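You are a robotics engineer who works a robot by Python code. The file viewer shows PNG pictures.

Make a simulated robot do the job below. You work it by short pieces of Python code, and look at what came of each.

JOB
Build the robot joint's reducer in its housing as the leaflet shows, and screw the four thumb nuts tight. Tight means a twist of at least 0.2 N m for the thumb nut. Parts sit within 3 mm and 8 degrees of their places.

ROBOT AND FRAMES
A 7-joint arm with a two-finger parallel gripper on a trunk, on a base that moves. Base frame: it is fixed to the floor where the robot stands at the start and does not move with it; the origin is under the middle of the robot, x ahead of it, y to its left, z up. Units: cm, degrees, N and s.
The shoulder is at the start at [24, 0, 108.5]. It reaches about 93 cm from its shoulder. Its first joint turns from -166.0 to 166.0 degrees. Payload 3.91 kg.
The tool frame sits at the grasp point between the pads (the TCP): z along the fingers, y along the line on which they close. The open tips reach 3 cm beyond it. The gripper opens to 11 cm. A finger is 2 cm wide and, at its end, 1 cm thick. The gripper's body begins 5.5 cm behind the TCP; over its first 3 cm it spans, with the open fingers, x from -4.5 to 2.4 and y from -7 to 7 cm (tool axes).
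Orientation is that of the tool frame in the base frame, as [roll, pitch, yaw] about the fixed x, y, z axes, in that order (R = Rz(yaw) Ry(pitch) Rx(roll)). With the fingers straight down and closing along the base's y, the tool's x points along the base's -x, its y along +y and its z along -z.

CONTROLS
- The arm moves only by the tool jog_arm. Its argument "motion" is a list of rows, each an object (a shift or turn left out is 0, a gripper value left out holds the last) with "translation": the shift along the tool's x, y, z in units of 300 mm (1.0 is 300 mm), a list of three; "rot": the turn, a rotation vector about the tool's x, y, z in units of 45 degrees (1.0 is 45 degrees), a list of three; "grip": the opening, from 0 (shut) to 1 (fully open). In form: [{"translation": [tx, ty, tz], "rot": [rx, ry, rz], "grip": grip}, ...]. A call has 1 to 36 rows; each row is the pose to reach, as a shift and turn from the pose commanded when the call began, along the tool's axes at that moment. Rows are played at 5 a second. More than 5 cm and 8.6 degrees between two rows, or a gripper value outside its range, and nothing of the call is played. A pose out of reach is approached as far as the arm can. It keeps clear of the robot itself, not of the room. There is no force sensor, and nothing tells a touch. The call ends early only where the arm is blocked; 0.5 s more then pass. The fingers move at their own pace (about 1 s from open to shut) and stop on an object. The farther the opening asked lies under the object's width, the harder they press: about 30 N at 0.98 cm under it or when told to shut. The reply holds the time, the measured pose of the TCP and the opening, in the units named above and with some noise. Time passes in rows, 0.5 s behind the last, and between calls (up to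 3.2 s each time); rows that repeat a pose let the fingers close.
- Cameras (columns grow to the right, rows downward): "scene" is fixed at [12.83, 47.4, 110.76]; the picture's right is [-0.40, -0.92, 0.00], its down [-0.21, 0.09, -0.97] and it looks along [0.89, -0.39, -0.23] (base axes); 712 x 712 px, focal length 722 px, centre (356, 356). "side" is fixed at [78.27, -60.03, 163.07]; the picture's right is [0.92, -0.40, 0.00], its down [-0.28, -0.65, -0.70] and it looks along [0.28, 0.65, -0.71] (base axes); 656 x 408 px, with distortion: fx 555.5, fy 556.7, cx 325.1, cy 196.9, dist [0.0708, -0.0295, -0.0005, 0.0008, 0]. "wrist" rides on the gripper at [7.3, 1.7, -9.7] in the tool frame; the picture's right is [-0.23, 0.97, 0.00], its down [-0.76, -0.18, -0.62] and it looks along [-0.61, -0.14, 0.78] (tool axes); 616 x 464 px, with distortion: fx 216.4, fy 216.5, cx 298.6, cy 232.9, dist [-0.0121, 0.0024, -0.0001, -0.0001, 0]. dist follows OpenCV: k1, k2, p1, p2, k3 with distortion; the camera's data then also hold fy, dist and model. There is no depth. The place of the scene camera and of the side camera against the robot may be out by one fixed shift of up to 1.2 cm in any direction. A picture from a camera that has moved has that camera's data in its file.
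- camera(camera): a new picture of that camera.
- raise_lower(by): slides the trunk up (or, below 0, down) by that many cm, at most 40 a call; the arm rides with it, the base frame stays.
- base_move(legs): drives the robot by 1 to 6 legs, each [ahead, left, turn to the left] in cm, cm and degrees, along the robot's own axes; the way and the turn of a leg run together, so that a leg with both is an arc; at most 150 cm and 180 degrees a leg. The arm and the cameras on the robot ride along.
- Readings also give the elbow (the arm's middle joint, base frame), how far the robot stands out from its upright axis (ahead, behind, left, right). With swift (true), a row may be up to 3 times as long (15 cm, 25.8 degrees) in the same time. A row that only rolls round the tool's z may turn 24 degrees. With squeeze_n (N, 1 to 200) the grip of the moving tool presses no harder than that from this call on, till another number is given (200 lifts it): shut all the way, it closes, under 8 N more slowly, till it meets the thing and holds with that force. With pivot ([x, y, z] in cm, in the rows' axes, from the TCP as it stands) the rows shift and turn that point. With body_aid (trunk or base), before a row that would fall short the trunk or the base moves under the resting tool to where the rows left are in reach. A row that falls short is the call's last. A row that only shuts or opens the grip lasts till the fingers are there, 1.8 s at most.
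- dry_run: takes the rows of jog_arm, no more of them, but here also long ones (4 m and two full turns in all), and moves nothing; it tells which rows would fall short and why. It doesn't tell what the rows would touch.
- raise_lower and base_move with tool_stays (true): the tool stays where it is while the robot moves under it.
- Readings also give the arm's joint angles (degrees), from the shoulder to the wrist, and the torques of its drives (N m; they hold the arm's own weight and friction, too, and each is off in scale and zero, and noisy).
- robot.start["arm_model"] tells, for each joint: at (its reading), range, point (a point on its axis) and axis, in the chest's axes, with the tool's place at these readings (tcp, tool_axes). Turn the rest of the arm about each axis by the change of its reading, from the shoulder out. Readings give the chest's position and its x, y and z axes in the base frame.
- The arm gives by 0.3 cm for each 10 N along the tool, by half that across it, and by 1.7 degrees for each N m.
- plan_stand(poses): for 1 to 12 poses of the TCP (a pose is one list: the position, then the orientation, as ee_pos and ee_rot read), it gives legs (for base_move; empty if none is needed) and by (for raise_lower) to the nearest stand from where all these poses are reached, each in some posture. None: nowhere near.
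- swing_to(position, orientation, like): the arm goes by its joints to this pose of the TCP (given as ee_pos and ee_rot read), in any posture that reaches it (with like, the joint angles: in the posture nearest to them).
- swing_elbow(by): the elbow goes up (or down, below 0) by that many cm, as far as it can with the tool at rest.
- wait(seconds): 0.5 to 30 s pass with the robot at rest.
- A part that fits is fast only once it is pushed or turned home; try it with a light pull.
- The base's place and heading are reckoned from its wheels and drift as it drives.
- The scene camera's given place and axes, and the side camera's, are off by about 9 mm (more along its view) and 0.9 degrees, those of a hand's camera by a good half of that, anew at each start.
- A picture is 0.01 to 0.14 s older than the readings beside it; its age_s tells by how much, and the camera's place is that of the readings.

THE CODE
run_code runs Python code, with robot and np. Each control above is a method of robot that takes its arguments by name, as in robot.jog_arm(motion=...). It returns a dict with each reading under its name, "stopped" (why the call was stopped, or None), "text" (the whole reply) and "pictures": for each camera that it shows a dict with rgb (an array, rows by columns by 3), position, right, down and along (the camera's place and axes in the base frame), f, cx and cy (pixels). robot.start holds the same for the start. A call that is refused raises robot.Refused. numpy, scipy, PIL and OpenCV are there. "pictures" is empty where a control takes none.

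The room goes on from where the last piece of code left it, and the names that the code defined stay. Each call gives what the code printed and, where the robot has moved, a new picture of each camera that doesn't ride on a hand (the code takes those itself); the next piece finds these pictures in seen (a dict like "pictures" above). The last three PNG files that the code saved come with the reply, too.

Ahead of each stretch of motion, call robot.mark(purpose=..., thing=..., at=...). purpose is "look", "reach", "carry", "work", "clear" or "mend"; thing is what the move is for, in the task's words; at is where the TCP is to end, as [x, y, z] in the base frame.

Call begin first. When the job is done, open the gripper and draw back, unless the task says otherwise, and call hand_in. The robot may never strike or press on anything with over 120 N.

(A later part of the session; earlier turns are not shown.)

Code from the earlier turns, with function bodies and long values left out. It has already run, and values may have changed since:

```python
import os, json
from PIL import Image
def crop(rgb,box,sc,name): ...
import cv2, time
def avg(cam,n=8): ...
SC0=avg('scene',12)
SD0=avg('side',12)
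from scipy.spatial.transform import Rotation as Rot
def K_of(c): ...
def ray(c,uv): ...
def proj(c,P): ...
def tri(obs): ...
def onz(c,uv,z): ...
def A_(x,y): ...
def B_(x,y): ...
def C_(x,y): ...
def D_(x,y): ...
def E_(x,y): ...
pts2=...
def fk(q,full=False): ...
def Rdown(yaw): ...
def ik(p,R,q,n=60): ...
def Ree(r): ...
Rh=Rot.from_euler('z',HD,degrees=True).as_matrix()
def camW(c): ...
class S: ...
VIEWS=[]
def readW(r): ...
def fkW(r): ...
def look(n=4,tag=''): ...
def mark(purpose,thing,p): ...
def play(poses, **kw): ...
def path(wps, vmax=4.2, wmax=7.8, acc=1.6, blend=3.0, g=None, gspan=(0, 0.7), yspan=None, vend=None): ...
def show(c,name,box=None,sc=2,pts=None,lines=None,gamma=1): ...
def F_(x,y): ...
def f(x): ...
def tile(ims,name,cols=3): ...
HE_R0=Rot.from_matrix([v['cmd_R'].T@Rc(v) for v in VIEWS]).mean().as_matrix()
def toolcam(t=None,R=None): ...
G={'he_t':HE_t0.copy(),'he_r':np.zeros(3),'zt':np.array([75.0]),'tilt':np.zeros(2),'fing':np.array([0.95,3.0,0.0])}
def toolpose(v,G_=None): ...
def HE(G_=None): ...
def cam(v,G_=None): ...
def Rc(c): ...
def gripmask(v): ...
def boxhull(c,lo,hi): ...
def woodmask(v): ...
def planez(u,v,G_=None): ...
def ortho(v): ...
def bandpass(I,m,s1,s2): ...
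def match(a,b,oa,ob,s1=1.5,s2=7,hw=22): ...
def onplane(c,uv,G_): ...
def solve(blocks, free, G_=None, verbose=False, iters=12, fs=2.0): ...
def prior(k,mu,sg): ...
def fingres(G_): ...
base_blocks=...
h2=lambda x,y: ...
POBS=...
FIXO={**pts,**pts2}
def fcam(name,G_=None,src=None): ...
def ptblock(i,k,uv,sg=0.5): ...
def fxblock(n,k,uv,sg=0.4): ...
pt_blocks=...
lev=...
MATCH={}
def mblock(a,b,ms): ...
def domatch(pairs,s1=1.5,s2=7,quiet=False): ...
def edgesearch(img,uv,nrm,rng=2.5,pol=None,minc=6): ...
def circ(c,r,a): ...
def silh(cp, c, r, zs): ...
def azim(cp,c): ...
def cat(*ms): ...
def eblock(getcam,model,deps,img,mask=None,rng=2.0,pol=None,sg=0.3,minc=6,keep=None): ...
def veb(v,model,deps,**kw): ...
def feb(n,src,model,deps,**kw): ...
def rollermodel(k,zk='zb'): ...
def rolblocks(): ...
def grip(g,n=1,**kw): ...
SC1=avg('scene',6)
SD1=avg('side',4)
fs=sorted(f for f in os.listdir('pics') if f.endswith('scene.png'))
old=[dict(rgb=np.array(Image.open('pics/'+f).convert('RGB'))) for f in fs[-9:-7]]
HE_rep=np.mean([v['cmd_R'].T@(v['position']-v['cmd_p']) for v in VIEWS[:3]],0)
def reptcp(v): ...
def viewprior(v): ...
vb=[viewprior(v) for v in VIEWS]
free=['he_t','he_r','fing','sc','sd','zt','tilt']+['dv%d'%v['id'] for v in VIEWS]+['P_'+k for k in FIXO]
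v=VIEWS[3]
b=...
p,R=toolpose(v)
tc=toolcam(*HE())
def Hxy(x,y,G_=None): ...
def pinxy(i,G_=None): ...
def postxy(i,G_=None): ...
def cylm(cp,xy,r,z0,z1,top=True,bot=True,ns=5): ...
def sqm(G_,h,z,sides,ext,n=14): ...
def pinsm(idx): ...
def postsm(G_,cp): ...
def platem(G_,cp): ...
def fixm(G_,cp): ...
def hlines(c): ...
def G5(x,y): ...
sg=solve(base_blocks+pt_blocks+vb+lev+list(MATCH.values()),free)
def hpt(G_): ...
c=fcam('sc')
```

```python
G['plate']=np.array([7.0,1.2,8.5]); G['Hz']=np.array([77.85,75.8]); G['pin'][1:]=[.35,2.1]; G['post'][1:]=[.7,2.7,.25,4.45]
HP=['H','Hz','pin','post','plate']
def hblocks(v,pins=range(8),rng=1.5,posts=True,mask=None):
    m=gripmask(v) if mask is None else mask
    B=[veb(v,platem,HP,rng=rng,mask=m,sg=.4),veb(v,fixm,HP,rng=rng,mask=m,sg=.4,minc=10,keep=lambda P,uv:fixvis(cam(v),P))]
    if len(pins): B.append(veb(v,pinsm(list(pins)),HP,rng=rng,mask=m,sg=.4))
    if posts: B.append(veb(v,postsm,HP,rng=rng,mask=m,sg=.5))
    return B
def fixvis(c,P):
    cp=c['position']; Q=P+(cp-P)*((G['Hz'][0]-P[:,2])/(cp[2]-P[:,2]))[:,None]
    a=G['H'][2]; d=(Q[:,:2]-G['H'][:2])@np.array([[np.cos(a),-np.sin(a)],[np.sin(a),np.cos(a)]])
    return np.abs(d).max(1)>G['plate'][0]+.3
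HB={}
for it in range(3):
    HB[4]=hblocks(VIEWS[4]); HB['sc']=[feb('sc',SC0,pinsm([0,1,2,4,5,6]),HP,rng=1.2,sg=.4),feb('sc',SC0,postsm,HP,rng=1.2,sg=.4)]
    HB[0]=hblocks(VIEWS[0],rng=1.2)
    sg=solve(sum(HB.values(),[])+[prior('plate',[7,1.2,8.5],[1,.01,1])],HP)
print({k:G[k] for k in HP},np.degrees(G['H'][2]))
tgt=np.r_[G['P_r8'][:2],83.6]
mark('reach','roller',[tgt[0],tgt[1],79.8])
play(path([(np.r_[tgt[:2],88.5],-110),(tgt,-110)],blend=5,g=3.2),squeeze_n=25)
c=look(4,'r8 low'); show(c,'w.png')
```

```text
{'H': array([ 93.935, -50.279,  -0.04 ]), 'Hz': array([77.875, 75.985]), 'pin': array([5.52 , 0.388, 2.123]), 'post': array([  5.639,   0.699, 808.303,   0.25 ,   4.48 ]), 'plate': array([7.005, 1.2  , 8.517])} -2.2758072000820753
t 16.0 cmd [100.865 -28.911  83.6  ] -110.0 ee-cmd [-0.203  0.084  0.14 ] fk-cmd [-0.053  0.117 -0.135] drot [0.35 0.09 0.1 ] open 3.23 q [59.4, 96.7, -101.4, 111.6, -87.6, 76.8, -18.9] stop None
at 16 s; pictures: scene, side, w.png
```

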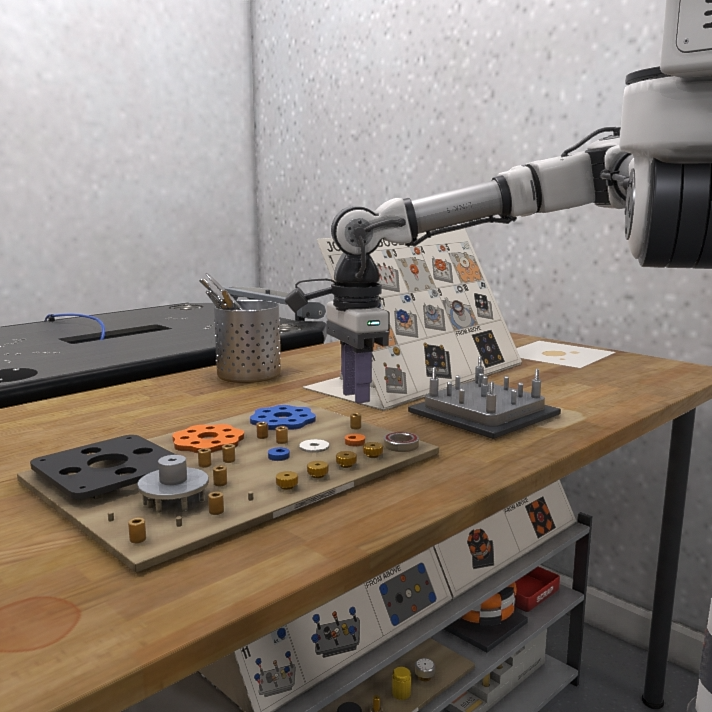

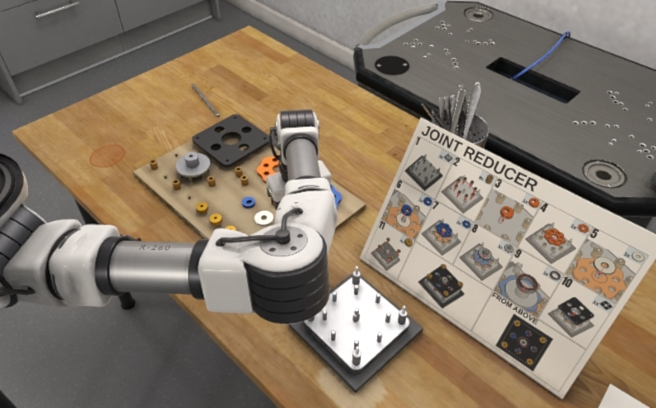

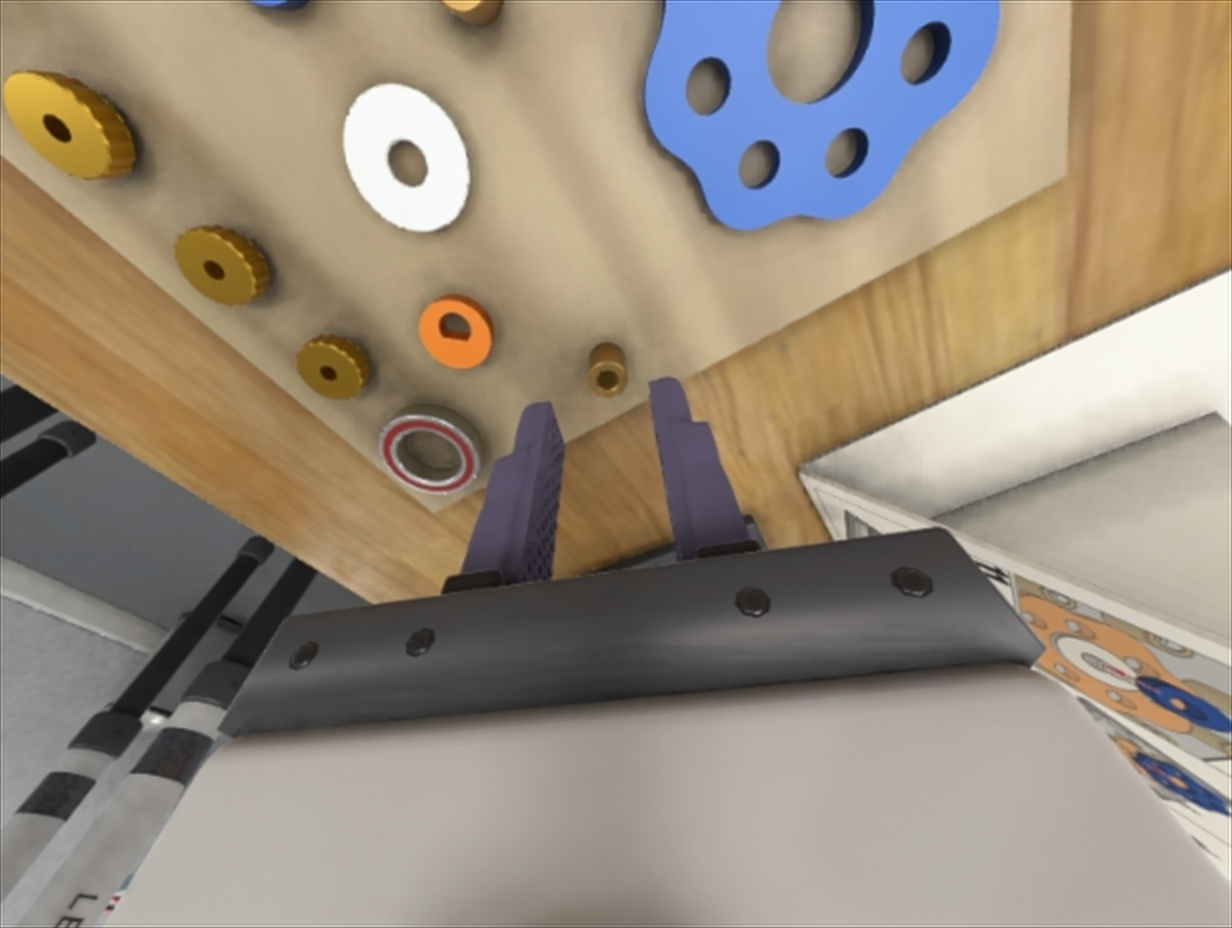

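```python
G['post'][2]=2.7
_OC={}
def getortho(i,fresh=False):
    if fresh or i not in _OC: _OC[i]=ortho(VIEWS[i])
    return _OC[i]
VP={v['id']:viewprior(v) for v in VIEWS}
def reg(v,nref=3,extra=None,quiet=False):
    i=v['id']; VP[i]=viewprior(v); o=getortho(i,True)
    sc=[]
    for j in range(len(VIEWS)):
        if j==i or 'dv%d'%j not in G or VIEWS[j].get('noref'): continue
        oj=getortho(j); m=o[1]&oj[1]; sc.append(((m/np.maximum(np.maximum(o[2],oj[2]),.08)**2).sum(),j))
    refs=[j for _,j in sorted(sc)[::-1][:nref]]
    for s1,s2 in [(2.5,10),(1.6,7)]:
        B=[]
        for j in refs:
            ms=match(VIEWS[j],v,getortho(j),o,s1,s2)
            if len(ms)>=4: MATCH[(j,i)]=mblock(VIEWS[j],v,ms); B.append(MATCH[(j,i)])
        sg=solve(B+[VP[i]]+(extra() if extra else []),['dv%d'%i]); o=getortho(i,True)
    d=G['dv%d'%i]
    if not quiet: print('reg',i,'refs',refs,[len(b[0](G))//2 for b in B],'d',d[:3],np.degrees(d[3:]),'sg',sg['dv%d'%i][:3])
def globalBA(extra=[],more=[]):
    fr=['he_t','he_r','fing','sc','sd','zt','tilt']+['dv%d'%i for i in VP]+['P_'+k for k in FIXO]+HP+more
    sg=solve(base_blocks+pt_blocks+list(VP.values())+lev+list(MATCH.values())+sum(HB.values(),[])+[prior('plate',[7,1.2,8.5],[1,.01,1]),prior('post',[5.6,.7,2.7,.25,4.45],[1,1,.01,1,1])]+extra,fr,iters=5)
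    _OC.clear()
    for k in ['he_t','he_r','fing','zt','tilt']+HP+more: print(k,G[k],sg[k])
def fitroller(v,k,zk='zb',mask='auto',rng=(4,2,1.5)):
    for r_ in rng:
        b=veb(v,rollermodel(k,zk),[k],rng=r_,**({} if mask=='auto' else {'mask':mask})); solve([b],[k])
    return b
def rollines(c,xy,z): return [proj(c,circ((*xy,z+h),r_,np.linspace(0,6.29,40))[0]) for h,r_ in [(0,G['rol'][0]),(G['rol'][2],G['rol'][0]),(G['rol'][2],G['rol'][1])]]
def around(c,P,hw=25):
    x,y=np.round(proj(c,P)); return (x-hw,y-hw,x+hw,y+hw)
t=time.time(); v=VIEWS[5]; reg(v); globalBA(); print(time.time()-t)
print([G['P_r%d'%i][2] for i in (1,8)],G['P_bc1'],G['P_bc2'])
G['zb']=np.array([G['P_r8'][2]-2.0]); G['r8']=G['P_r8'][:2].copy()
b=fitroller(v,'r8'); print(G['r8'],G['dv5']); c=cam(v)
tile([show(c,None,around(c,[*G['r8'],77]),11,pts=b[0].pts,lines=rollines(c,G['r8'],G['zb'][0])),show(c,None,around(c,G['P_ocam']),11)],'a.png',2)
```

```text
reg 5 refs [1, 0, 4] [12, 13] d [-0.15   0.02   0.091] [0.306 0.122 0.136] sg [0.019 0.023 0.028]
he_t [ 7.896  1.572 -9.933] [0.036 0.016 0.11 ]
he_r [-0.001  0.003 -0.011] [0.001 0.001 0.001]
fing [0.973 3.004 0.076] [0.013 0.098 0.016]
zt [74.981] [0.113]
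tilt [-0.001  0.   ] [0.001 0.001]
H [ 93.947 -50.227  -0.04 ] [0.045 0.053 0.001]
Hz [77.897 75.97 ] [0.116 0.117]
pin [5.51  0.386 2.135] [0.008 0.003 0.014]
post [5.623 0.685 2.7   0.259 4.484] [0.009 0.009 0.01  0.01  0.019]
plate [6.993 1.2   8.513] [0.01  0.01  0.013]
13.20301079750061
[np.float64(78.09972012236595), np.float64(78.10750348425934)] [87.534 12.264 75.965] [ 87.717 -31.56   75.979]
[100.844 -28.882] [-0.149  0.053  0.082  0.006  0.002  0.002]
at 16 s; pictures: a.png
```

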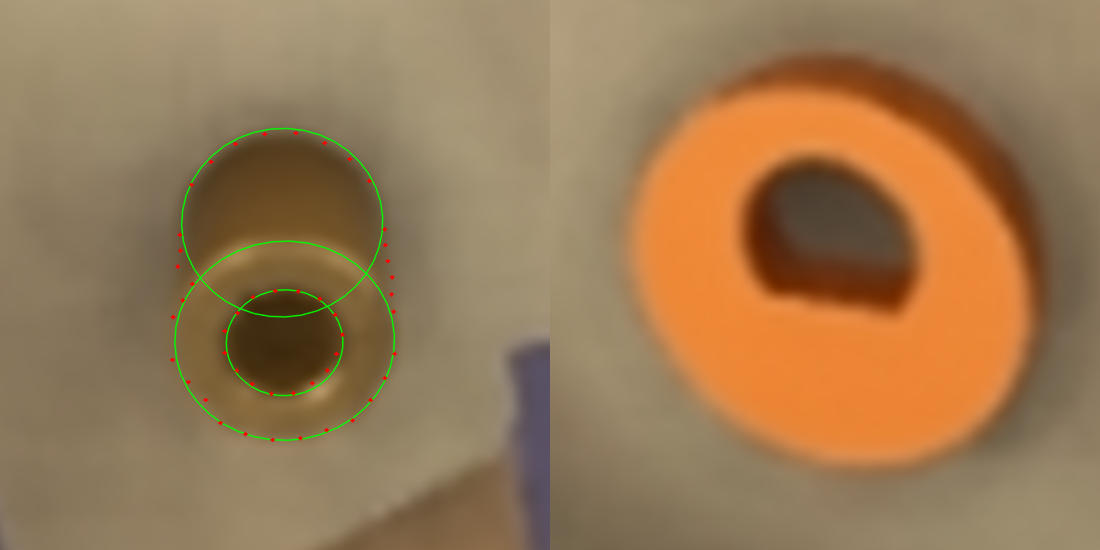

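```python
tgt=np.r_[G['r8']+[.07,-.02],79.75]
rows=path([(tgt,-110)],vmax=2.5,acc=1.0,g=2.8)
play(rows+[(tgt,-110,0)],squeeze_n=25)
c1=look(3,'r8 gripped')
mark('carry','roller',[*pinxy(5),81.8])
play(path([(tgt+[0,0,6.5],-110)],vmax=3,acc=0.9))
c2=look(3,'r8 lifted')
tile([show(c,None,(260,170,345,245),7) for c in (c1,c2)],'a.png',2)
```

```text
t 18.3 cmd [100.914 -28.902  79.75 ] -110.0 ee-cmd [-0.136 -0.066 -0.04 ] fk-cmd [-0.058 -0.051 -0.153] drot [-0.07 -0.19 -0.  ] open 1.5 q [58.5, 94.1, -105.5, 110.6, -91.8, 74.0, -18.3] stop None
t 19.9 cmd [100.914 -28.902  86.25 ] -110.0 ee-cmd [-0.053 -0.045  0.08 ] fk-cmd [-0.021  0.026 -0.136] drot [-0.07 -0.19 -0.  ] open 1.5 q [59.8, 99.1, -99.0, 112.0, -85.0, 78.3, -19.1] stop None
at 20 s; pictures: scene, side, a.png
```

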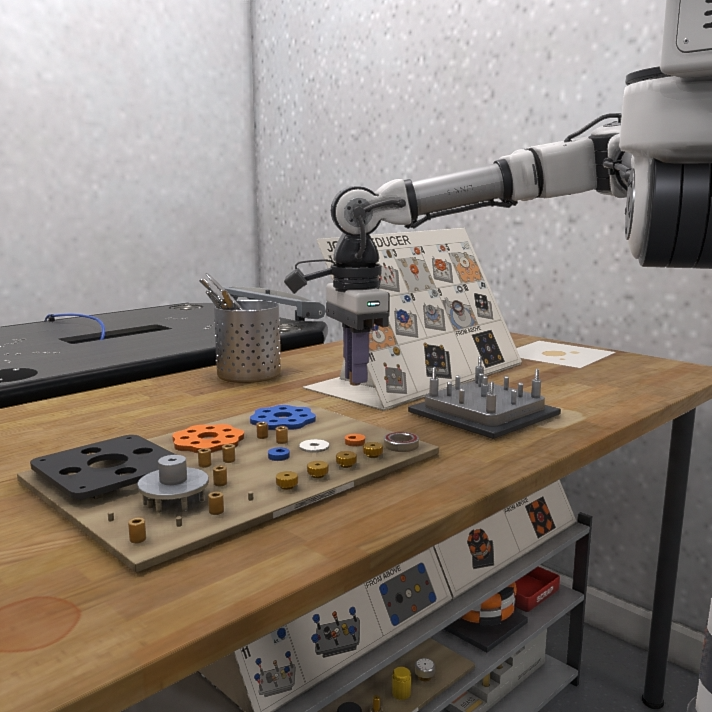

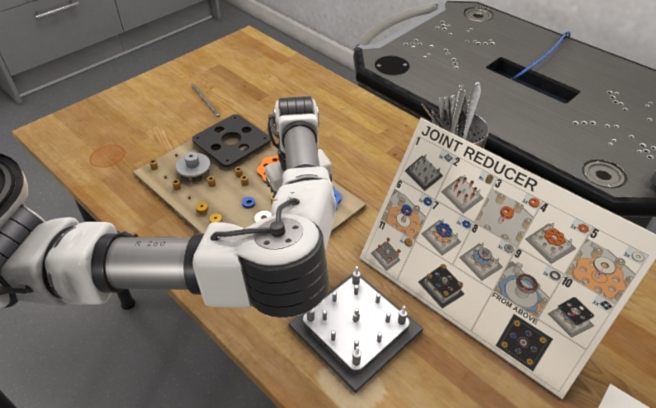

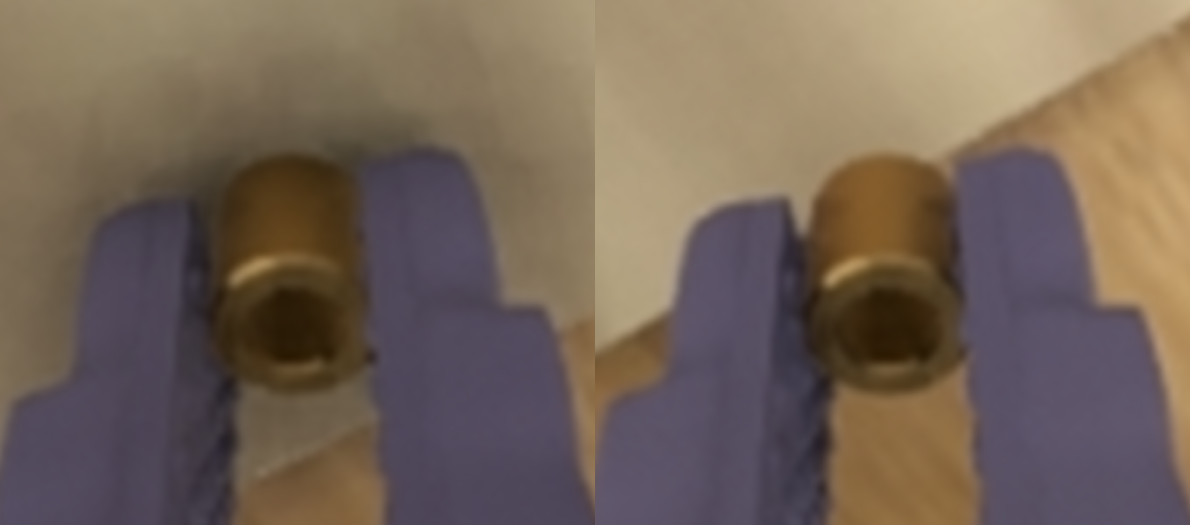

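```python
G['zb']=np.array([76.0]); G['rol']=np.array([.79,.43,2.1])
v=VIEWS[6]; reg(v); p,R=toolpose(v); print('r8 in tool (before closing)',R.T@(np.r_[G['r8'],76.0]-p))
G['rh']=G['r8'].copy(); b=fitroller(v,'rh',mask=None,rng=(2,1.5,1.2)); HOLD=R.T@(np.r_[G['rh'],76.0]-p); print('fit',HOLD)
c=cam(v); i1=show(c,None,around(c,[*G['rh'],77]),11,pts=b[0].pts,lines=rollines(c,G['rh'],76.0))
HOLD[1]=0
yaw=-127; tgt=np.r_[pinxy(5),80.03+.7]-Rdown(yaw)@HOLD
play(path([(np.r_[S.p[:2]*.7+tgt[:2]*.3,88.3],-115),(np.r_[tgt[:2],88.3],yaw),(tgt,yaw)],blend=2.5,acc=1.2))
v=look(6,'r8 over pin5'); reg(v); c=cam(v); p,R=toolpose(v); print('bottom',p+R@HOLD,'pin',pinxy(5))
show(c,'a.png',(170,0,470,260),4,lines=hlines(c)+rollines(c,(p+R@HOLD)[:2],(p+R@HOLD)[2]))
tile([i1,show(c,None,around(c,p+R@HOLD),11)],'b.png',2)
```

```text
reg 6 refs [5, 1, 0] [12, 8, 8] d [-0.137 -0.094  0.032] [-0.064 -0.13   0.171] sg [0.009 0.009 0.004]
r8 in tool (before closing) [0.131 0.015 3.782]
fit [ 0.161 -0.023  3.782]
t 22.3 cmd [ 89.803 -54.093  84.512] -127.0 ee-cmd [-0.113 -0.099 -0.092] fk-cmd [-0.088 -0.096 -0.161] drot [ 0.1 -0.2 -0. ] open 1.5 q [95.2, 98.7, -101.2, 113.3, -86.1, 76.2, -36.2] stop None
reg 8 refs [4, 0, 1] [13, 15] d [-0.143 -0.013  0.123] [ 0.27  -0.076 -0.081] sg [0.01  0.013 0.005]
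bottom [ 89.761 -53.961  80.854] pin [ 89.899 -53.965]
at 22 s; pictures: scene, side, a.png, b.png
```

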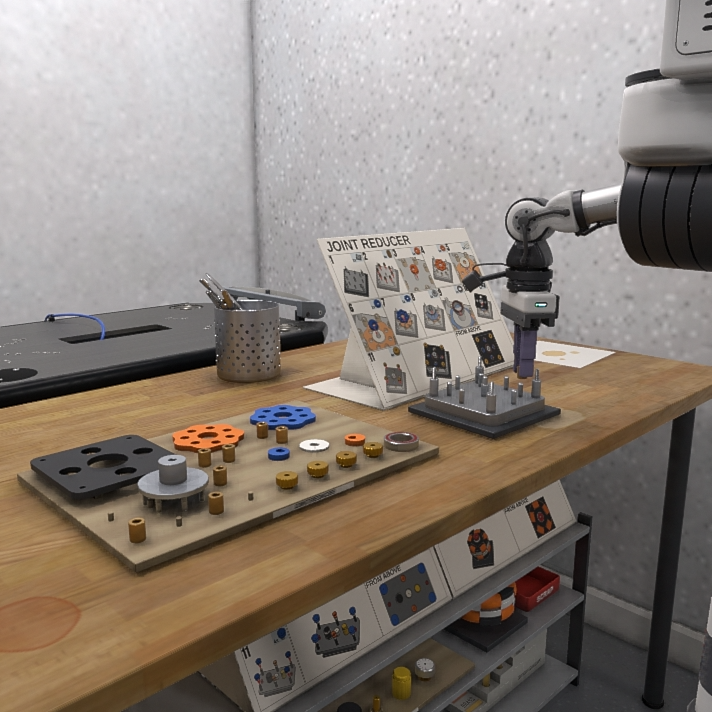

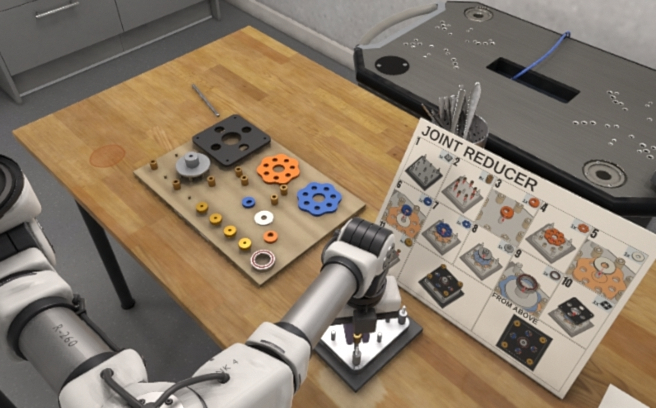

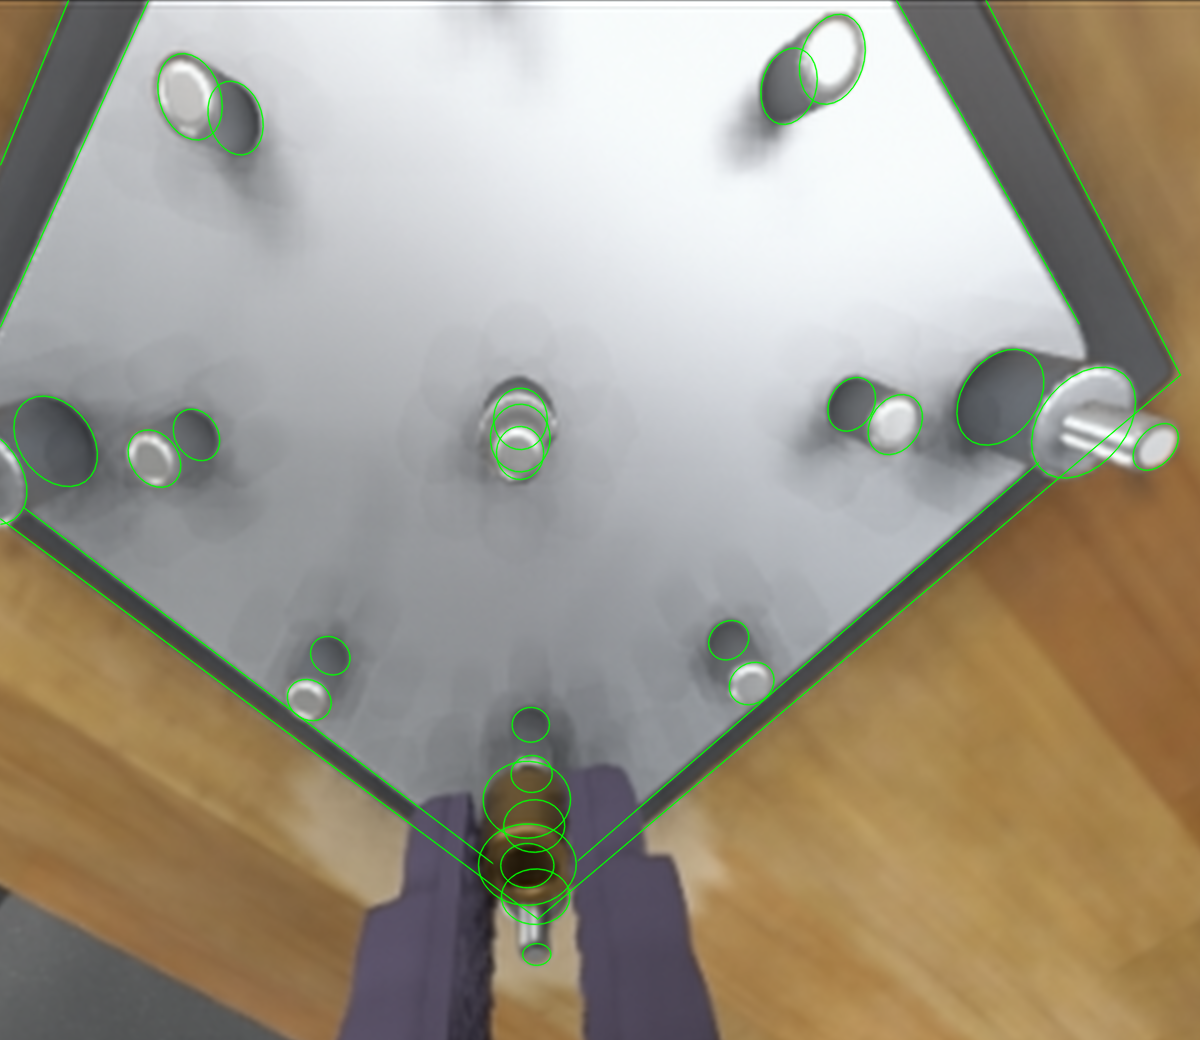

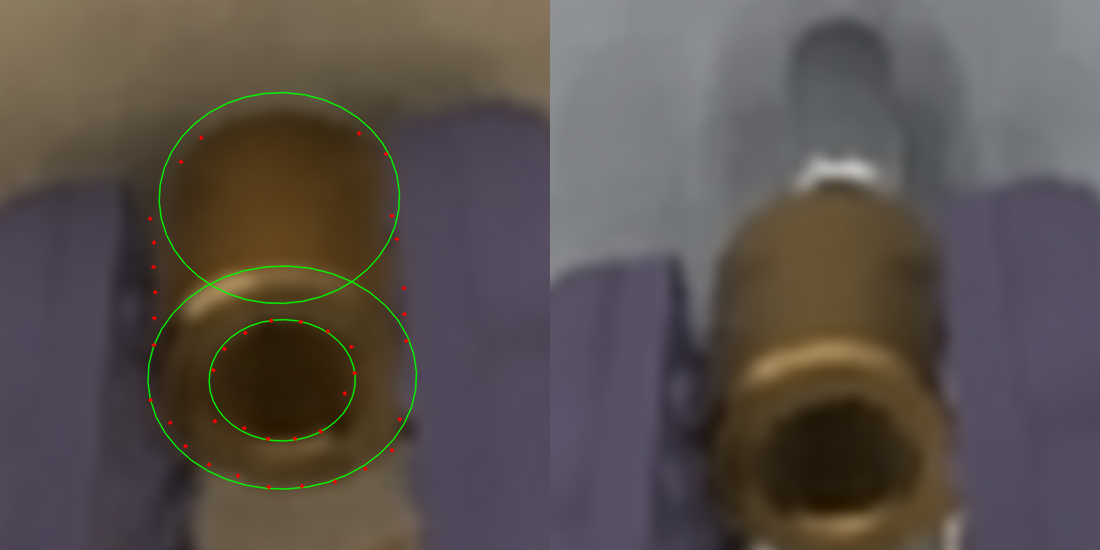

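```python
def heldmask(v,P,r,h,pad=3):
    m=gripmask(v); c=cam(v); A=np.linspace(0,6.28,24)
    Q=np.r_[circ(P,r,A)[0],circ(np.array(P)+[0,0,h],r,A)[0]]
    k=np.zeros_like(m); cv2.fillConvexPoly(k,cv2.convexHull(np.round(proj(c,Q)).astype(np.int32)),1)
    return m|cv2.dilate(k,np.ones((2*pad+1,2*pad+1),np.uint8))
v=VIEWS[8]
for it in range(2):
    p,R=toolpose(v); HB[8]=hblocks(v,mask=heldmask(v,p+R@HOLD,.8,2.1))
    if it==0: solve(HB[8]+[VP[8]]+[b for k,b in MATCH.items() if 8 in k],['dv8'])
globalBA()
v=VIEWS[6]; G['zb']=np.array([76.05]); G['rol']=np.array([.78,.43,2.05]); fitroller(VIEWS[5],'r8'); p,R=toolpose(v); print('r8 in tool',R.T@(np.r_[G['r8'],76.0]-p))
fitroller(v,'rh',mask=None,rng=(1.5,1.2)); print('fit',R.T@(np.r_[G['rh'],76.0]-p))
v=VIEWS[8]; p,R=toolpose(v); print(G['dv8'],'bottom',p+R@HOLD,'pin',pinxy(5))
```

```text
he_t [ 7.9    1.578 -9.945] [0.034 0.014 0.11 ]
he_r [-0.001  0.003 -0.012] [0.001 0.001 0.001]
fing [0.974 3.003 0.079] [0.013 0.098 0.015]
zt [74.964] [0.111]
tilt [-0.001  0.   ] [0.001 0.   ]
H [ 93.95  -50.183  -0.039] [0.036 0.041 0.001]
Hz [77.895 75.941] [0.112 0.113]
pin [5.505 0.391 2.124] [0.006 0.002 0.012]
post [5.614 0.692 2.7   0.274 4.463] [0.007 0.005 0.01  0.006 0.015]
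plate [6.975 1.2   8.498] [0.008 0.01  0.01 ]
r8 in tool [0.135 0.02  3.753]
fit [ 0.167 -0.026  3.753]
[-0.136 -0.005  0.083  0.005 -0.001 -0.002] bottom [ 89.769 -53.951  80.814] pin [ 89.908 -53.92 ]
at 22 s; pictures: none, as the robot has not moved
```

```python
HOLD=np.array([.135,0,3.75]); p,R=toolpose(VIEWS[8]); bot=p+R@HOLD
corr=np.r_[pinxy(5)-bot[:2],0]; p0=S.p+corr; dz=bot[2]-80.02
tq0=np.array(S.last['joint torques'])
play([(p0-[0,0,dz*.35],S.yaw,0),(p0-[0,0,dz*.75],S.yaw,0),(p0-[0,0,dz+.1],S.yaw,0),(p0-[0,0,dz+.5],S.yaw,0)])
print(tq0,S.last['joint torques'])
v=look(3,'r8 on pin5'); reg(v,extra=lambda:hblocks(v,mask=heldmask(v,toolpose(v)[0]+toolpose(v)[1]@HOLD,.8,2.1)))
p,R=toolpose(v); print('bottom',p+R@HOLD,'pin',pinxy(5)); c=cam(v)
tile([show(x,None,(270,160,340,240),8) for x in (VIEWS[8],v)],'a.png',2)
```

```text
t 23.4 cmd [ 89.957 -54.041  83.187] -127.0 ee-cmd [-0.094  0.017  0.163] fk-cmd [-0.042 -0.081 -0.057] drot [ 0.08 -0.06 -0.2 ] open 1.5 q [94.6, 97.8, -102.5, 112.9, -87.4, 75.3, -35.9] stop None
[-0.54 16.99  9.21  1.03 -0.1   0.05  0.01] [-0.34, 17.08, 9.51, 1.26, 0.01, 0.1, 0.0]
reg 9 refs [8, 4, 0] [22, 12, 11] d [-0.126  0.03   0.052] [ 0.267 -0.092 -0.118] sg [0.003 0.003 0.002]
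bottom [ 89.919 -53.886  79.489] pin [ 89.908 -53.92 ]
at 23 s; pictures: scene, side, a.png
```

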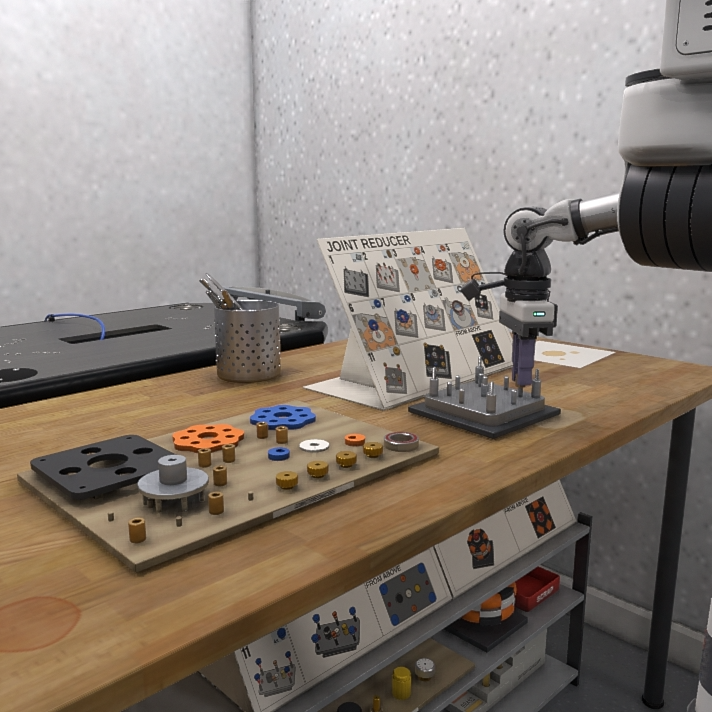

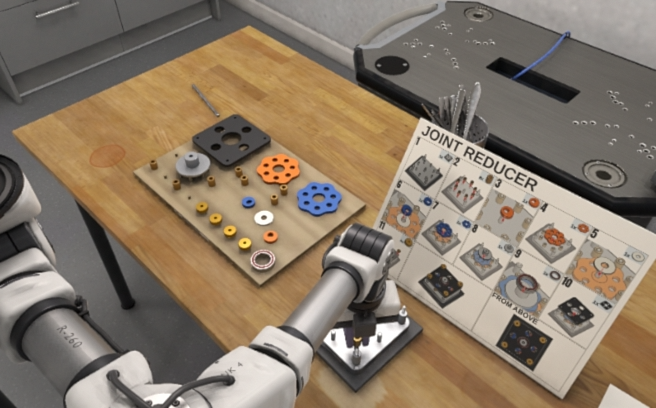

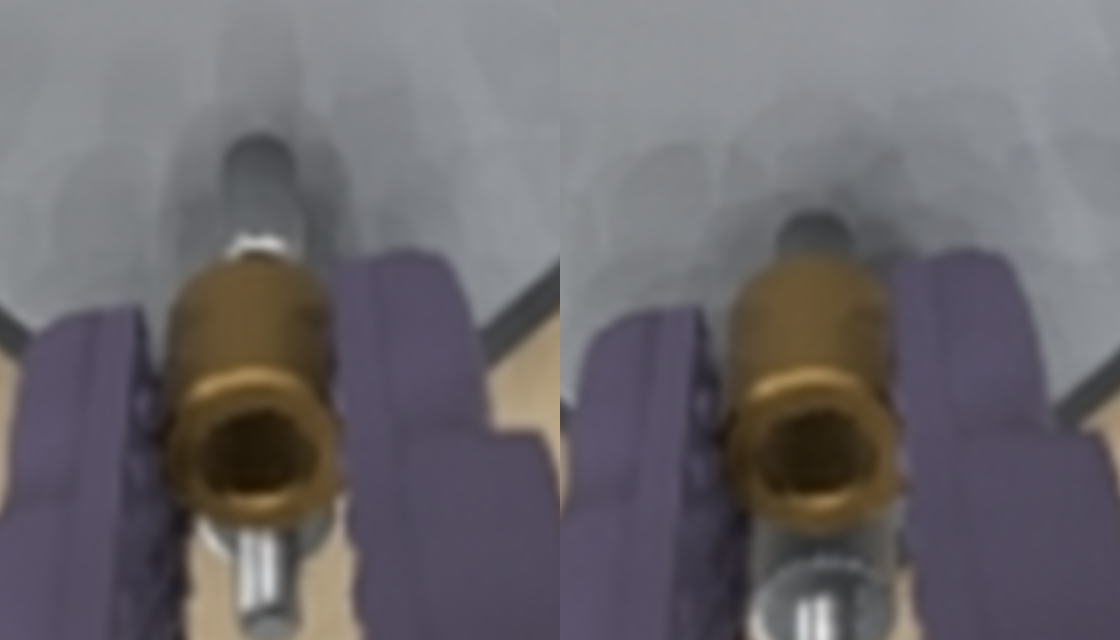

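```python
p,R=toolpose(VIEWS[9]); bot=p+R@HOLD
tgt=S.p+np.r_[(pinxy(5)-bot[:2])*.7,G['Hz'][0]+.02-bot[2]]
rows=path([(tgt,S.yaw)],vmax=1.0,acc=.6)
play(rows); print(S.last['joint torques'])
mark('clear','roller',Rh.T@Rh@(S.p+[0,0,6]))
grip(2.6)
v=look(3,'r8 released'); show(v,'a.png',(250,150,360,250),7)
def fingerclear(xy,yaw,g,obs,th=1.0):
    R=Rdown(yaw); best=9
    for (ox,oy,r) in obs:
        d=R.T@np.array([ox-xy[0],oy-xy[1],0]); dx=max(abs(d[0])-1,0); y=abs(d[1]); dy=max(g/2-y,y-g/2-th,0)
        best=min(best,np.hypot(dx,dy)-r)
    return best
RX={i:G['P_r%d'%i][:2].copy() for i in range(1,8)}
def boardobs(skip):
    o=[(*RX[i],.8) for i in RX if i not in skip]+[(*G['P_'+k][:2],r) for k,r in [('hub',3.8),('odisc',5.3),('bdisc',5.3),('bcam',1.3),('ocam',1.3),('n1',1.3),('n2',1.3)]]
    o+=[(103.8+t,-1.2,1.4) for t in np.arange(0,11,.5)]+[(103.8,-1.2+t,1.4) for t in np.arange(0,11,.5)]+[(91.5,5.3,.3),(91.5,-3.8,.3),(96.2,9.8,.3)]
    return o
Y=list(range(-160,-20,10)); print(Y)
done=[]
for i in [7,6,5,4,3,2,1]:
    done.append(i); print(i,np.round([fingerclear(RX[i],y,2.8,boardobs(done)) for y in Y],1))
for i in range(8):
    print('pin',i,np.round([fingerclear(pinxy(i),y,2.6,[(*pinxy(j),.8) for j in range(8) if j!=i]+[(*postxy(j),.7) for j in range(4)]) for y in Y],1))
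```

```text
t 24.4 cmd [ 89.949 -54.065  81.613] -127.0 ee-cmd [ 0.019 -0.022 -0.073] fk-cmd [ 0.005 -0.106 -0.084] drot [ 0.36 -0.02 -0.1 ] open 1.5 q [94.0, 96.6, -104.2, 112.2, -88.9, 74.4, -35.7] stop None
[-0.67, 17.22, 9.95, 1.0, -0.3, -0.42, 0.02]
t 25.2 cmd [ 89.949 -54.065  81.613] -127.0 ee-cmd [ 0.041 -0.02  -0.073] fk-cmd [ 0.023 -0.108 -0.104] drot [ 0.36 -0.02 -0.1 ] open 2.59 q [94.0, 96.6, -104.2, 112.2, -88.9, 74.4, -35.7] stop None
[-160, -150, -140, -130, -120, -110, -100, -90, -80, -70, -60, -50, -40, -30]
7 [1.6 1.5 1.3 0.9 0.5 0.2 0.1 0.2 0.3 0.2 0.1 0.1 0.4 0.8]
6 [ 0.   0.1  0.  -0.1 -0.1  0.1  0.3  0.2 -0.2 -0.4 -0.5 -0.5 -0.4 -0.3]
5 [-0.   0.4  0.5  0.5  0.5  0.6  0.6  0.5  0.5  0.5  0.4  0.  -0.3 -0.2]
4 [0.2 0.3 0.6 1.  1.2 1.1 1.  1.1 1.3 1.1 0.8 0.5 0.4 0.3]
3 [-0.2 -0.2 -0.1  0.2  0.5  0.9  1.3  1.5  1.4  1.1  0.7  0.3  0.  -0.2]
2 [ 1.3  1.   0.7  0.3 -0.  -0.3 -0.4 -0.4 -0.3 -0.2 -0.4 -0.4 -0.3 -0.1]
1 [1.6 1.7 1.9 2.1 1.9 1.8 2.  2.  1.9 1.8 1.9 2.1 1.9 1.7]
pin 0 [1.1 1.1 0.9 0.9 1.1 1.5 1.8 2.  1.7 1.3 1.  0.9 1.  1.1]
pin 1 [ 0.6  0.9  0.9  0.9  0.7  0.5  0.2 -0.  -0.4 -0.7 -0.6 -0.6 -0.6 -0.7]
pin 2 [1.3 1.  0.9 1.  1.1 1.1 0.9 0.9 1.  1.1 1.1 0.9 0.9 1.1]
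pin 3 [-0.7 -0.6 -0.6 -0.6 -0.7 -0.6 -0.2  0.1  0.3  0.6  0.9  0.9  0.9  0.7]
pin 4 [1.1 1.1 0.9 0.9 1.1 1.5 1.8 2.  1.7 1.3 1.  0.9 1.  1.1]
pin 5 [ 0.6  0.9  0.9  0.9  0.7  0.5  0.2 -0.  -0.4 -0.7 -0.6 -0.6 -0.6 -0.7]
pin 6 [1.3 1.  0.9 1.  1.1 1.1 0.9 0.9 1.  1.1 1.1 0.9 0.9 1.1]
pin 7 [-0.7 -0.6 -0.6 -0.6 -0.7 -0.6 -0.2  0.1  0.3  0.6  0.9  0.9  0.9  0.7]
at 25 s; pictures: scene, side, a.png
```

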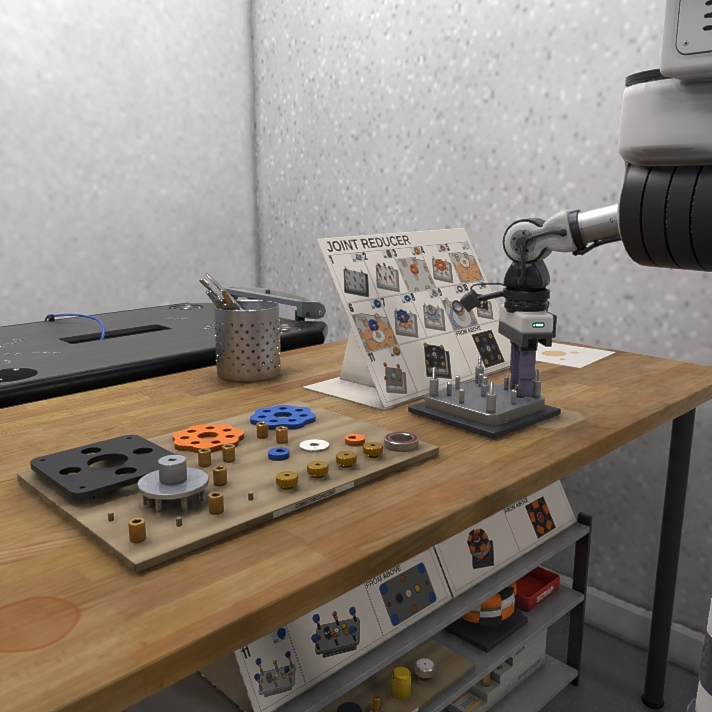

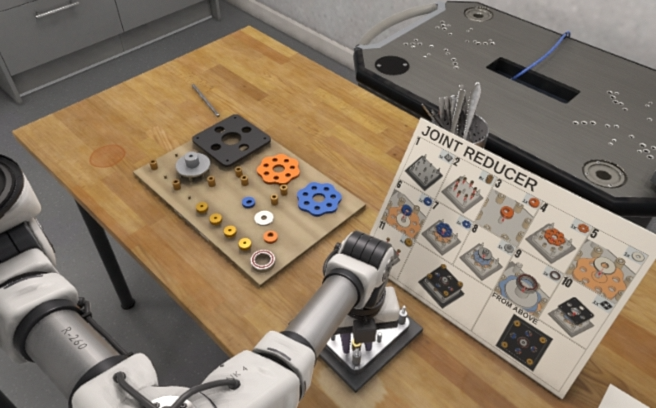

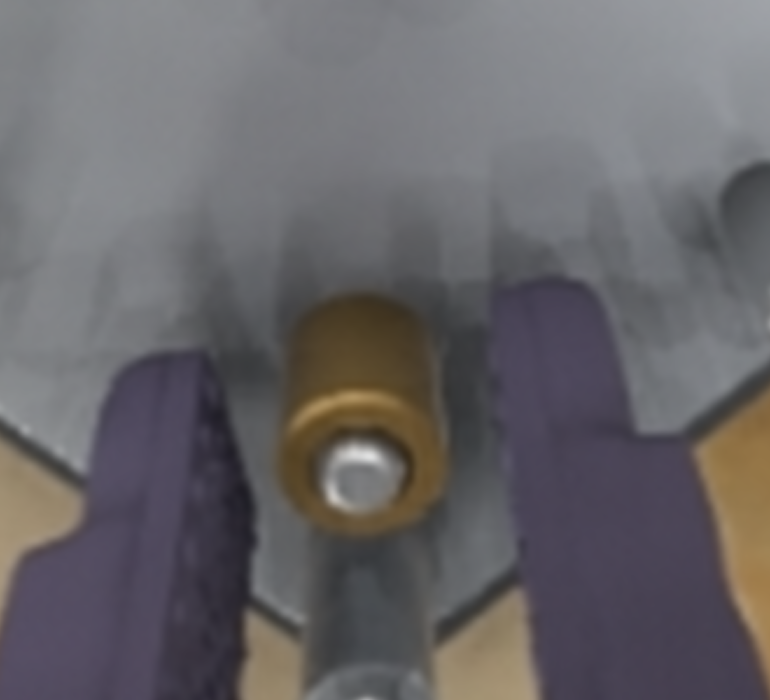

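```python
ZB=76.0
def sub(wps,vmax=4.2,acc=1.4,blend=3,slow_start=0,slow_end=0,vs=0.9,g=None,gspan=(0.1,0.7),wmax=7.8):
    # like path(), with slow first/last stretches (cm)
    P=[S.p.copy()]+[np.array(w[0],float) for w in wps]; Y=[S.yaw]+[w[1] for w in wps]
    X=np.array([np.r_[p,y*vmax/wmax] for p,y in zip(P,Y)]); pts=[X[0]]
    bl=np.broadcast_to(blend,len(X)-2) if len(X)>2 else []
    for i in range(1,len(X)-1):
        a=X[i-1]-X[i]; b=X[i+1]-X[i]; la,lb=np.linalg.norm(a),np.linalg.norm(b)
        A=X[i]+a/la*min(bl[i-1],la*(.6 if i==1 else .5)); B=X[i]+b/lb*min(bl[i-1]*1.5,lb*.5) if i<len(X)-2 else X[i]+b/lb*min(bl[i-1],lb*.6)
        for t in np.linspace(0,1,12): pts.append((1-t)**2*A+2*t*(1-t)*X[i]+t*t*B)
    pts.append(X[-1]); pts=np.array(pts); d=np.diff(pts,axis=0)
    sl=np.r_[0,np.cumsum(np.maximum(np.linalg.norm(d[:,:3],axis=1),np.abs(d[:,3]))+1e-9)]; L=sl[-1]
    ss=np.linspace(0,L,1500); sm=(ss[1:]+ss[:-1])/2
    v=np.minimum(vmax,np.sqrt(2*acc*np.minimum(sm,L-sm))+1e-6)
    if slow_start: v=np.minimum(v,np.sqrt(vs**2+2*acc*np.maximum(0,sm-slow_start)))
    if slow_end: v=np.minimum(v,np.sqrt(vs**2+2*acc*np.maximum(0,L-sm-slow_end)))
    tt=np.r_[0,np.cumsum(np.diff(ss)/v)]; n=max(1,int(np.ceil(tt[-1]-1e-6)))
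    sk=np.interp(np.arange(1,n+1)/n*tt[-1],tt,ss); out=[]
    for k,s_ in enumerate(sk):
        x=np.array([np.interp(s_,sl,pts[:,j]) for j in range(4)])
        f=np.clip((s_/L-gspan[0])/(gspan[1]-gspan[0]),0,1)
        out.append((x[:3],x[3]*wmax/vmax,S.g if g is None else S.g+(g-S.g)*f))
    return out
BIAS=np.array([-.11,-.03,0.03])
def pick_roller(i,yaw,g=2.6,zc=87.5):
    global HOLD
    tgt=np.r_[RX[i],ZB+3.78]-BIAS; mark('reach','roller',tgt)
    rows=sub([(np.r_[S.p[:2],zc],S.yaw),(np.r_[tgt[:2],zc],yaw),(tgt,yaw)],blend=[2.5,3.5],slow_start=1,slow_end=1.5,vs=1.2,g=g if abs(g-S.g)>.3 else None)
    play(rows+[(tgt,yaw,0)],squeeze_n=25)
    return measure_roller(i)
def measure_roller(i):
    global HOLD
    assert 1.35<S.last['opening']<1.7
    v=look(4,'r%d gripped'%i); reg(v); p,R=toolpose(v); a=R.T@(np.r_[RX[i],ZB]-p)
    G['rh']=(p+R@np.array([a[0],0,a[2]]))[:2]; b=fitroller(v,'rh',mask=None,rng=(2.5,1.5,1.2)); f=R.T@(np.r_[G['rh'],ZB]-p)
    HOLD=np.array([f[0]-.02,0,f[2]]); print('before closing',a,'fit',f); c=cam(v)
    return show(c,None,around(c,[*G['rh'],77]),9,pts=b[0].pts,lines=rollines(c,G['rh'],G['zb'][0]))
PLACED=[5]
def regH(v,r=.8,h=2.1,pins=None,off=None):
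    def ex():
        p,R=toolpose(v); m=heldmask(v,p+R@(HOLD if off is None else off),r,h)
        for j in PLACED: m|=heldmask(v,np.r_[pinxy(j),G['Hz'][0]],.8,2.1,2)
        HB[v['id']]=hblocks(v,pins=[j for j in range(8) if j not in PLACED],mask=m); return HB[v['id']]
    reg(v,extra=ex)
def carry_roller(j,yaw,zc=88,peg=False):
    tgt=np.r_[pinxy(j),80.02+.6]-Rdown(yaw)@HOLD-BIAS; mark('carry','roller',tgt-[0,0,2.7])
    play(sub([(np.r_[S.p[:2],zc],S.yaw),(np.r_[tgt[:2],zc],yaw),(tgt,yaw)],blend=[4,2.2],slow_start=1.2 if peg else .5,vs=.45 if peg else 1.2))
    assert 1.35<S.last['opening']<1.7
    v=look(4,'over pin%d'%j); regH(v); c=cam(v); p,R=toolpose(v); bot=p+R@HOLD; print('bottom',bot,'pin',pinxy(j))
    return show(c,None,around(c,bot),9,lines=rollines(c,bot[:2],bot[2]+.05)+[proj(c,circ((*pinxy(j),z),.38,np.linspace(0,6.29,30))[0]) for z in (G['Hz'][0],80.02)])
def insert_roller(j):
    p,R=toolpose(VIEWS[-1]); bot=p+R@HOLD; p0=S.p+np.r_[pinxy(j)-bot[:2],0]; dz=bot[2]-80.02; D=bot[2]-G['Hz'][0]-.02
    assert np.linalg.norm(pinxy(j)-bot[:2])<.35
    tq0=np.array(S.last['joint torques'])
    play([(p0-[0,0,d],S.yaw,0) for d in (dz*.35,dz*.8,dz+.15,dz+.6,dz+1.3,D-.25,D)])
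    dt=np.array(S.last['joint torques'])-tq0; print('dtorque',dt)
    assert abs(dt[1])<2.5 and abs(dt[2])<2.5
    mark('clear','roller',S.p+[0,0,6]); grip(2.6); PLACED.append(j)
    v=look(2,'released'); v['noref']=True; VP[v['id']]=viewprior(v)
    return show(v,None,(275,175,325,225),9)
i1=pick_roller(7,-135); i2=carry_roller(6,-120); tile([i1,i2],'a.png',2)
```

```text
t 29.9 cmd [103.696 -17.532  79.75 ] -135.0 ee-cmd [-0.075 -0.07   0.02 ] fk-cmd [-0.189 -0.112 -0.04 ] drot [ 0.07  0.07 -0.1 ] open 1.46 q [41.5, 94.3, -105.8, 103.8, -89.4, 73.7, 16.7] stop None
reg 11 refs [6, 5, 1] [] d [-0.186  0.019 -0.002] [ 0.079  0.067 -0.053] sg [0.05 0.05 0.05]
before closing [0.018 0.095 3.748] fit [ 0.014 -0.005  3.748]
t 33.4 cmd [ 93.847 -55.648  84.338] -120.0 ee-cmd [-0.093  0.014 -0.028] fk-cmd [-0.221 -0.009 -0.029] drot [ 0.32  0.16 -0.1 ] open 1.46 q [89.5, 96.6, -100.7, 104.5, -85.8, 78.1, -46.0] stop None
reg 12 refs [8, 9, 4] [11, 10, 7] d [-0.169  0.008 -0.012] [ 0.378  0.135 -0.133] sg [0.004 0.004 0.003]
bottom [ 93.666 -55.621  80.578] pin [ 93.734 -55.683]
at 33 s; pictures: scene, side, a.png
```

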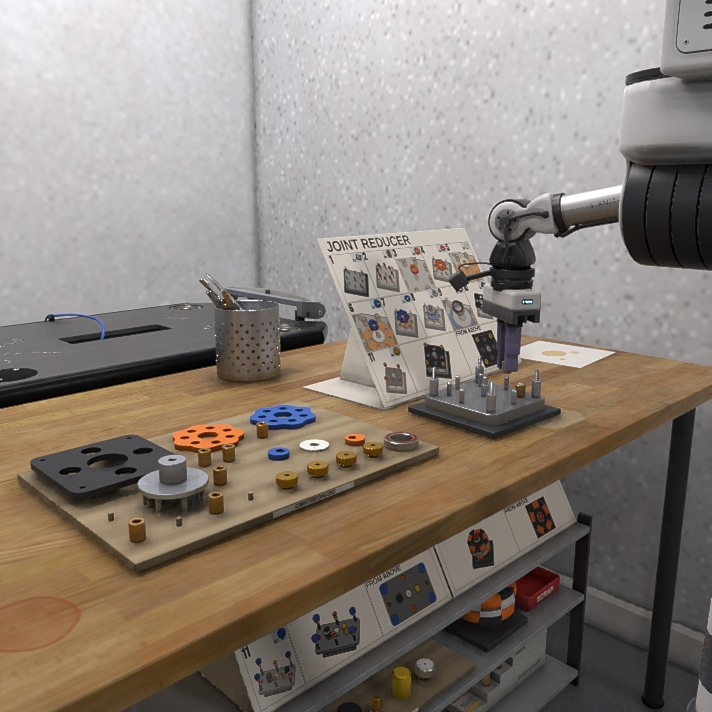

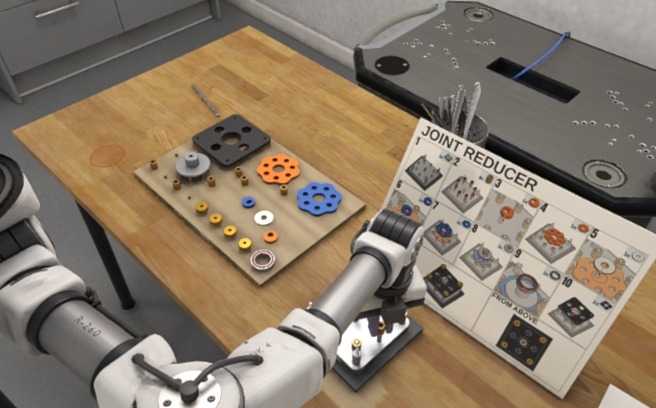

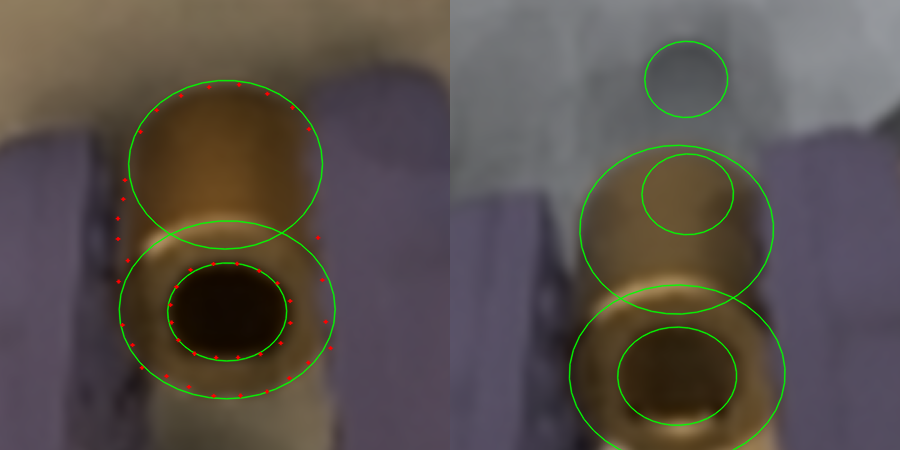

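```python
i0=insert_roller(6)
# look at the next roller in the picture taken at the last grip
v=VIEWS[11]; G['r6']=RX[6].copy(); b=fitroller(v,'r6'); print(G['r6'],RX[6])
show(v,'w.png')
tile([i0],'a.png',1)
```

```text
t 35.2 cmd [ 93.915 -55.711  81.674] -120.0 ee-cmd [-0.127  0.053 -0.094] fk-cmd [-0.175 -0.039 -0.047] drot [-0.09  0.05 -0.  ] open 1.46 q [88.8, 94.8, -103.3, 103.9, -88.6, 76.0, -45.6] stop None
dtorque [-1.33 -0.64  0.46  0.63  0.18 -0.56 -0.01]
t 36.0 cmd [ 93.915 -55.711  81.674] -120.0 ee-cmd [0.025 0.057 0.006] fk-cmd [-0.05   0.114 -0.062] drot [-0.09  0.05 -0.  ] open 2.57 q [88.6, 94.8, -103.3, 103.9, -88.6, 76.0, -45.3] stop None
[106.996 -16.816] [106.969 -16.818]
at 36 s; pictures: scene, side, w.png, a.png
```

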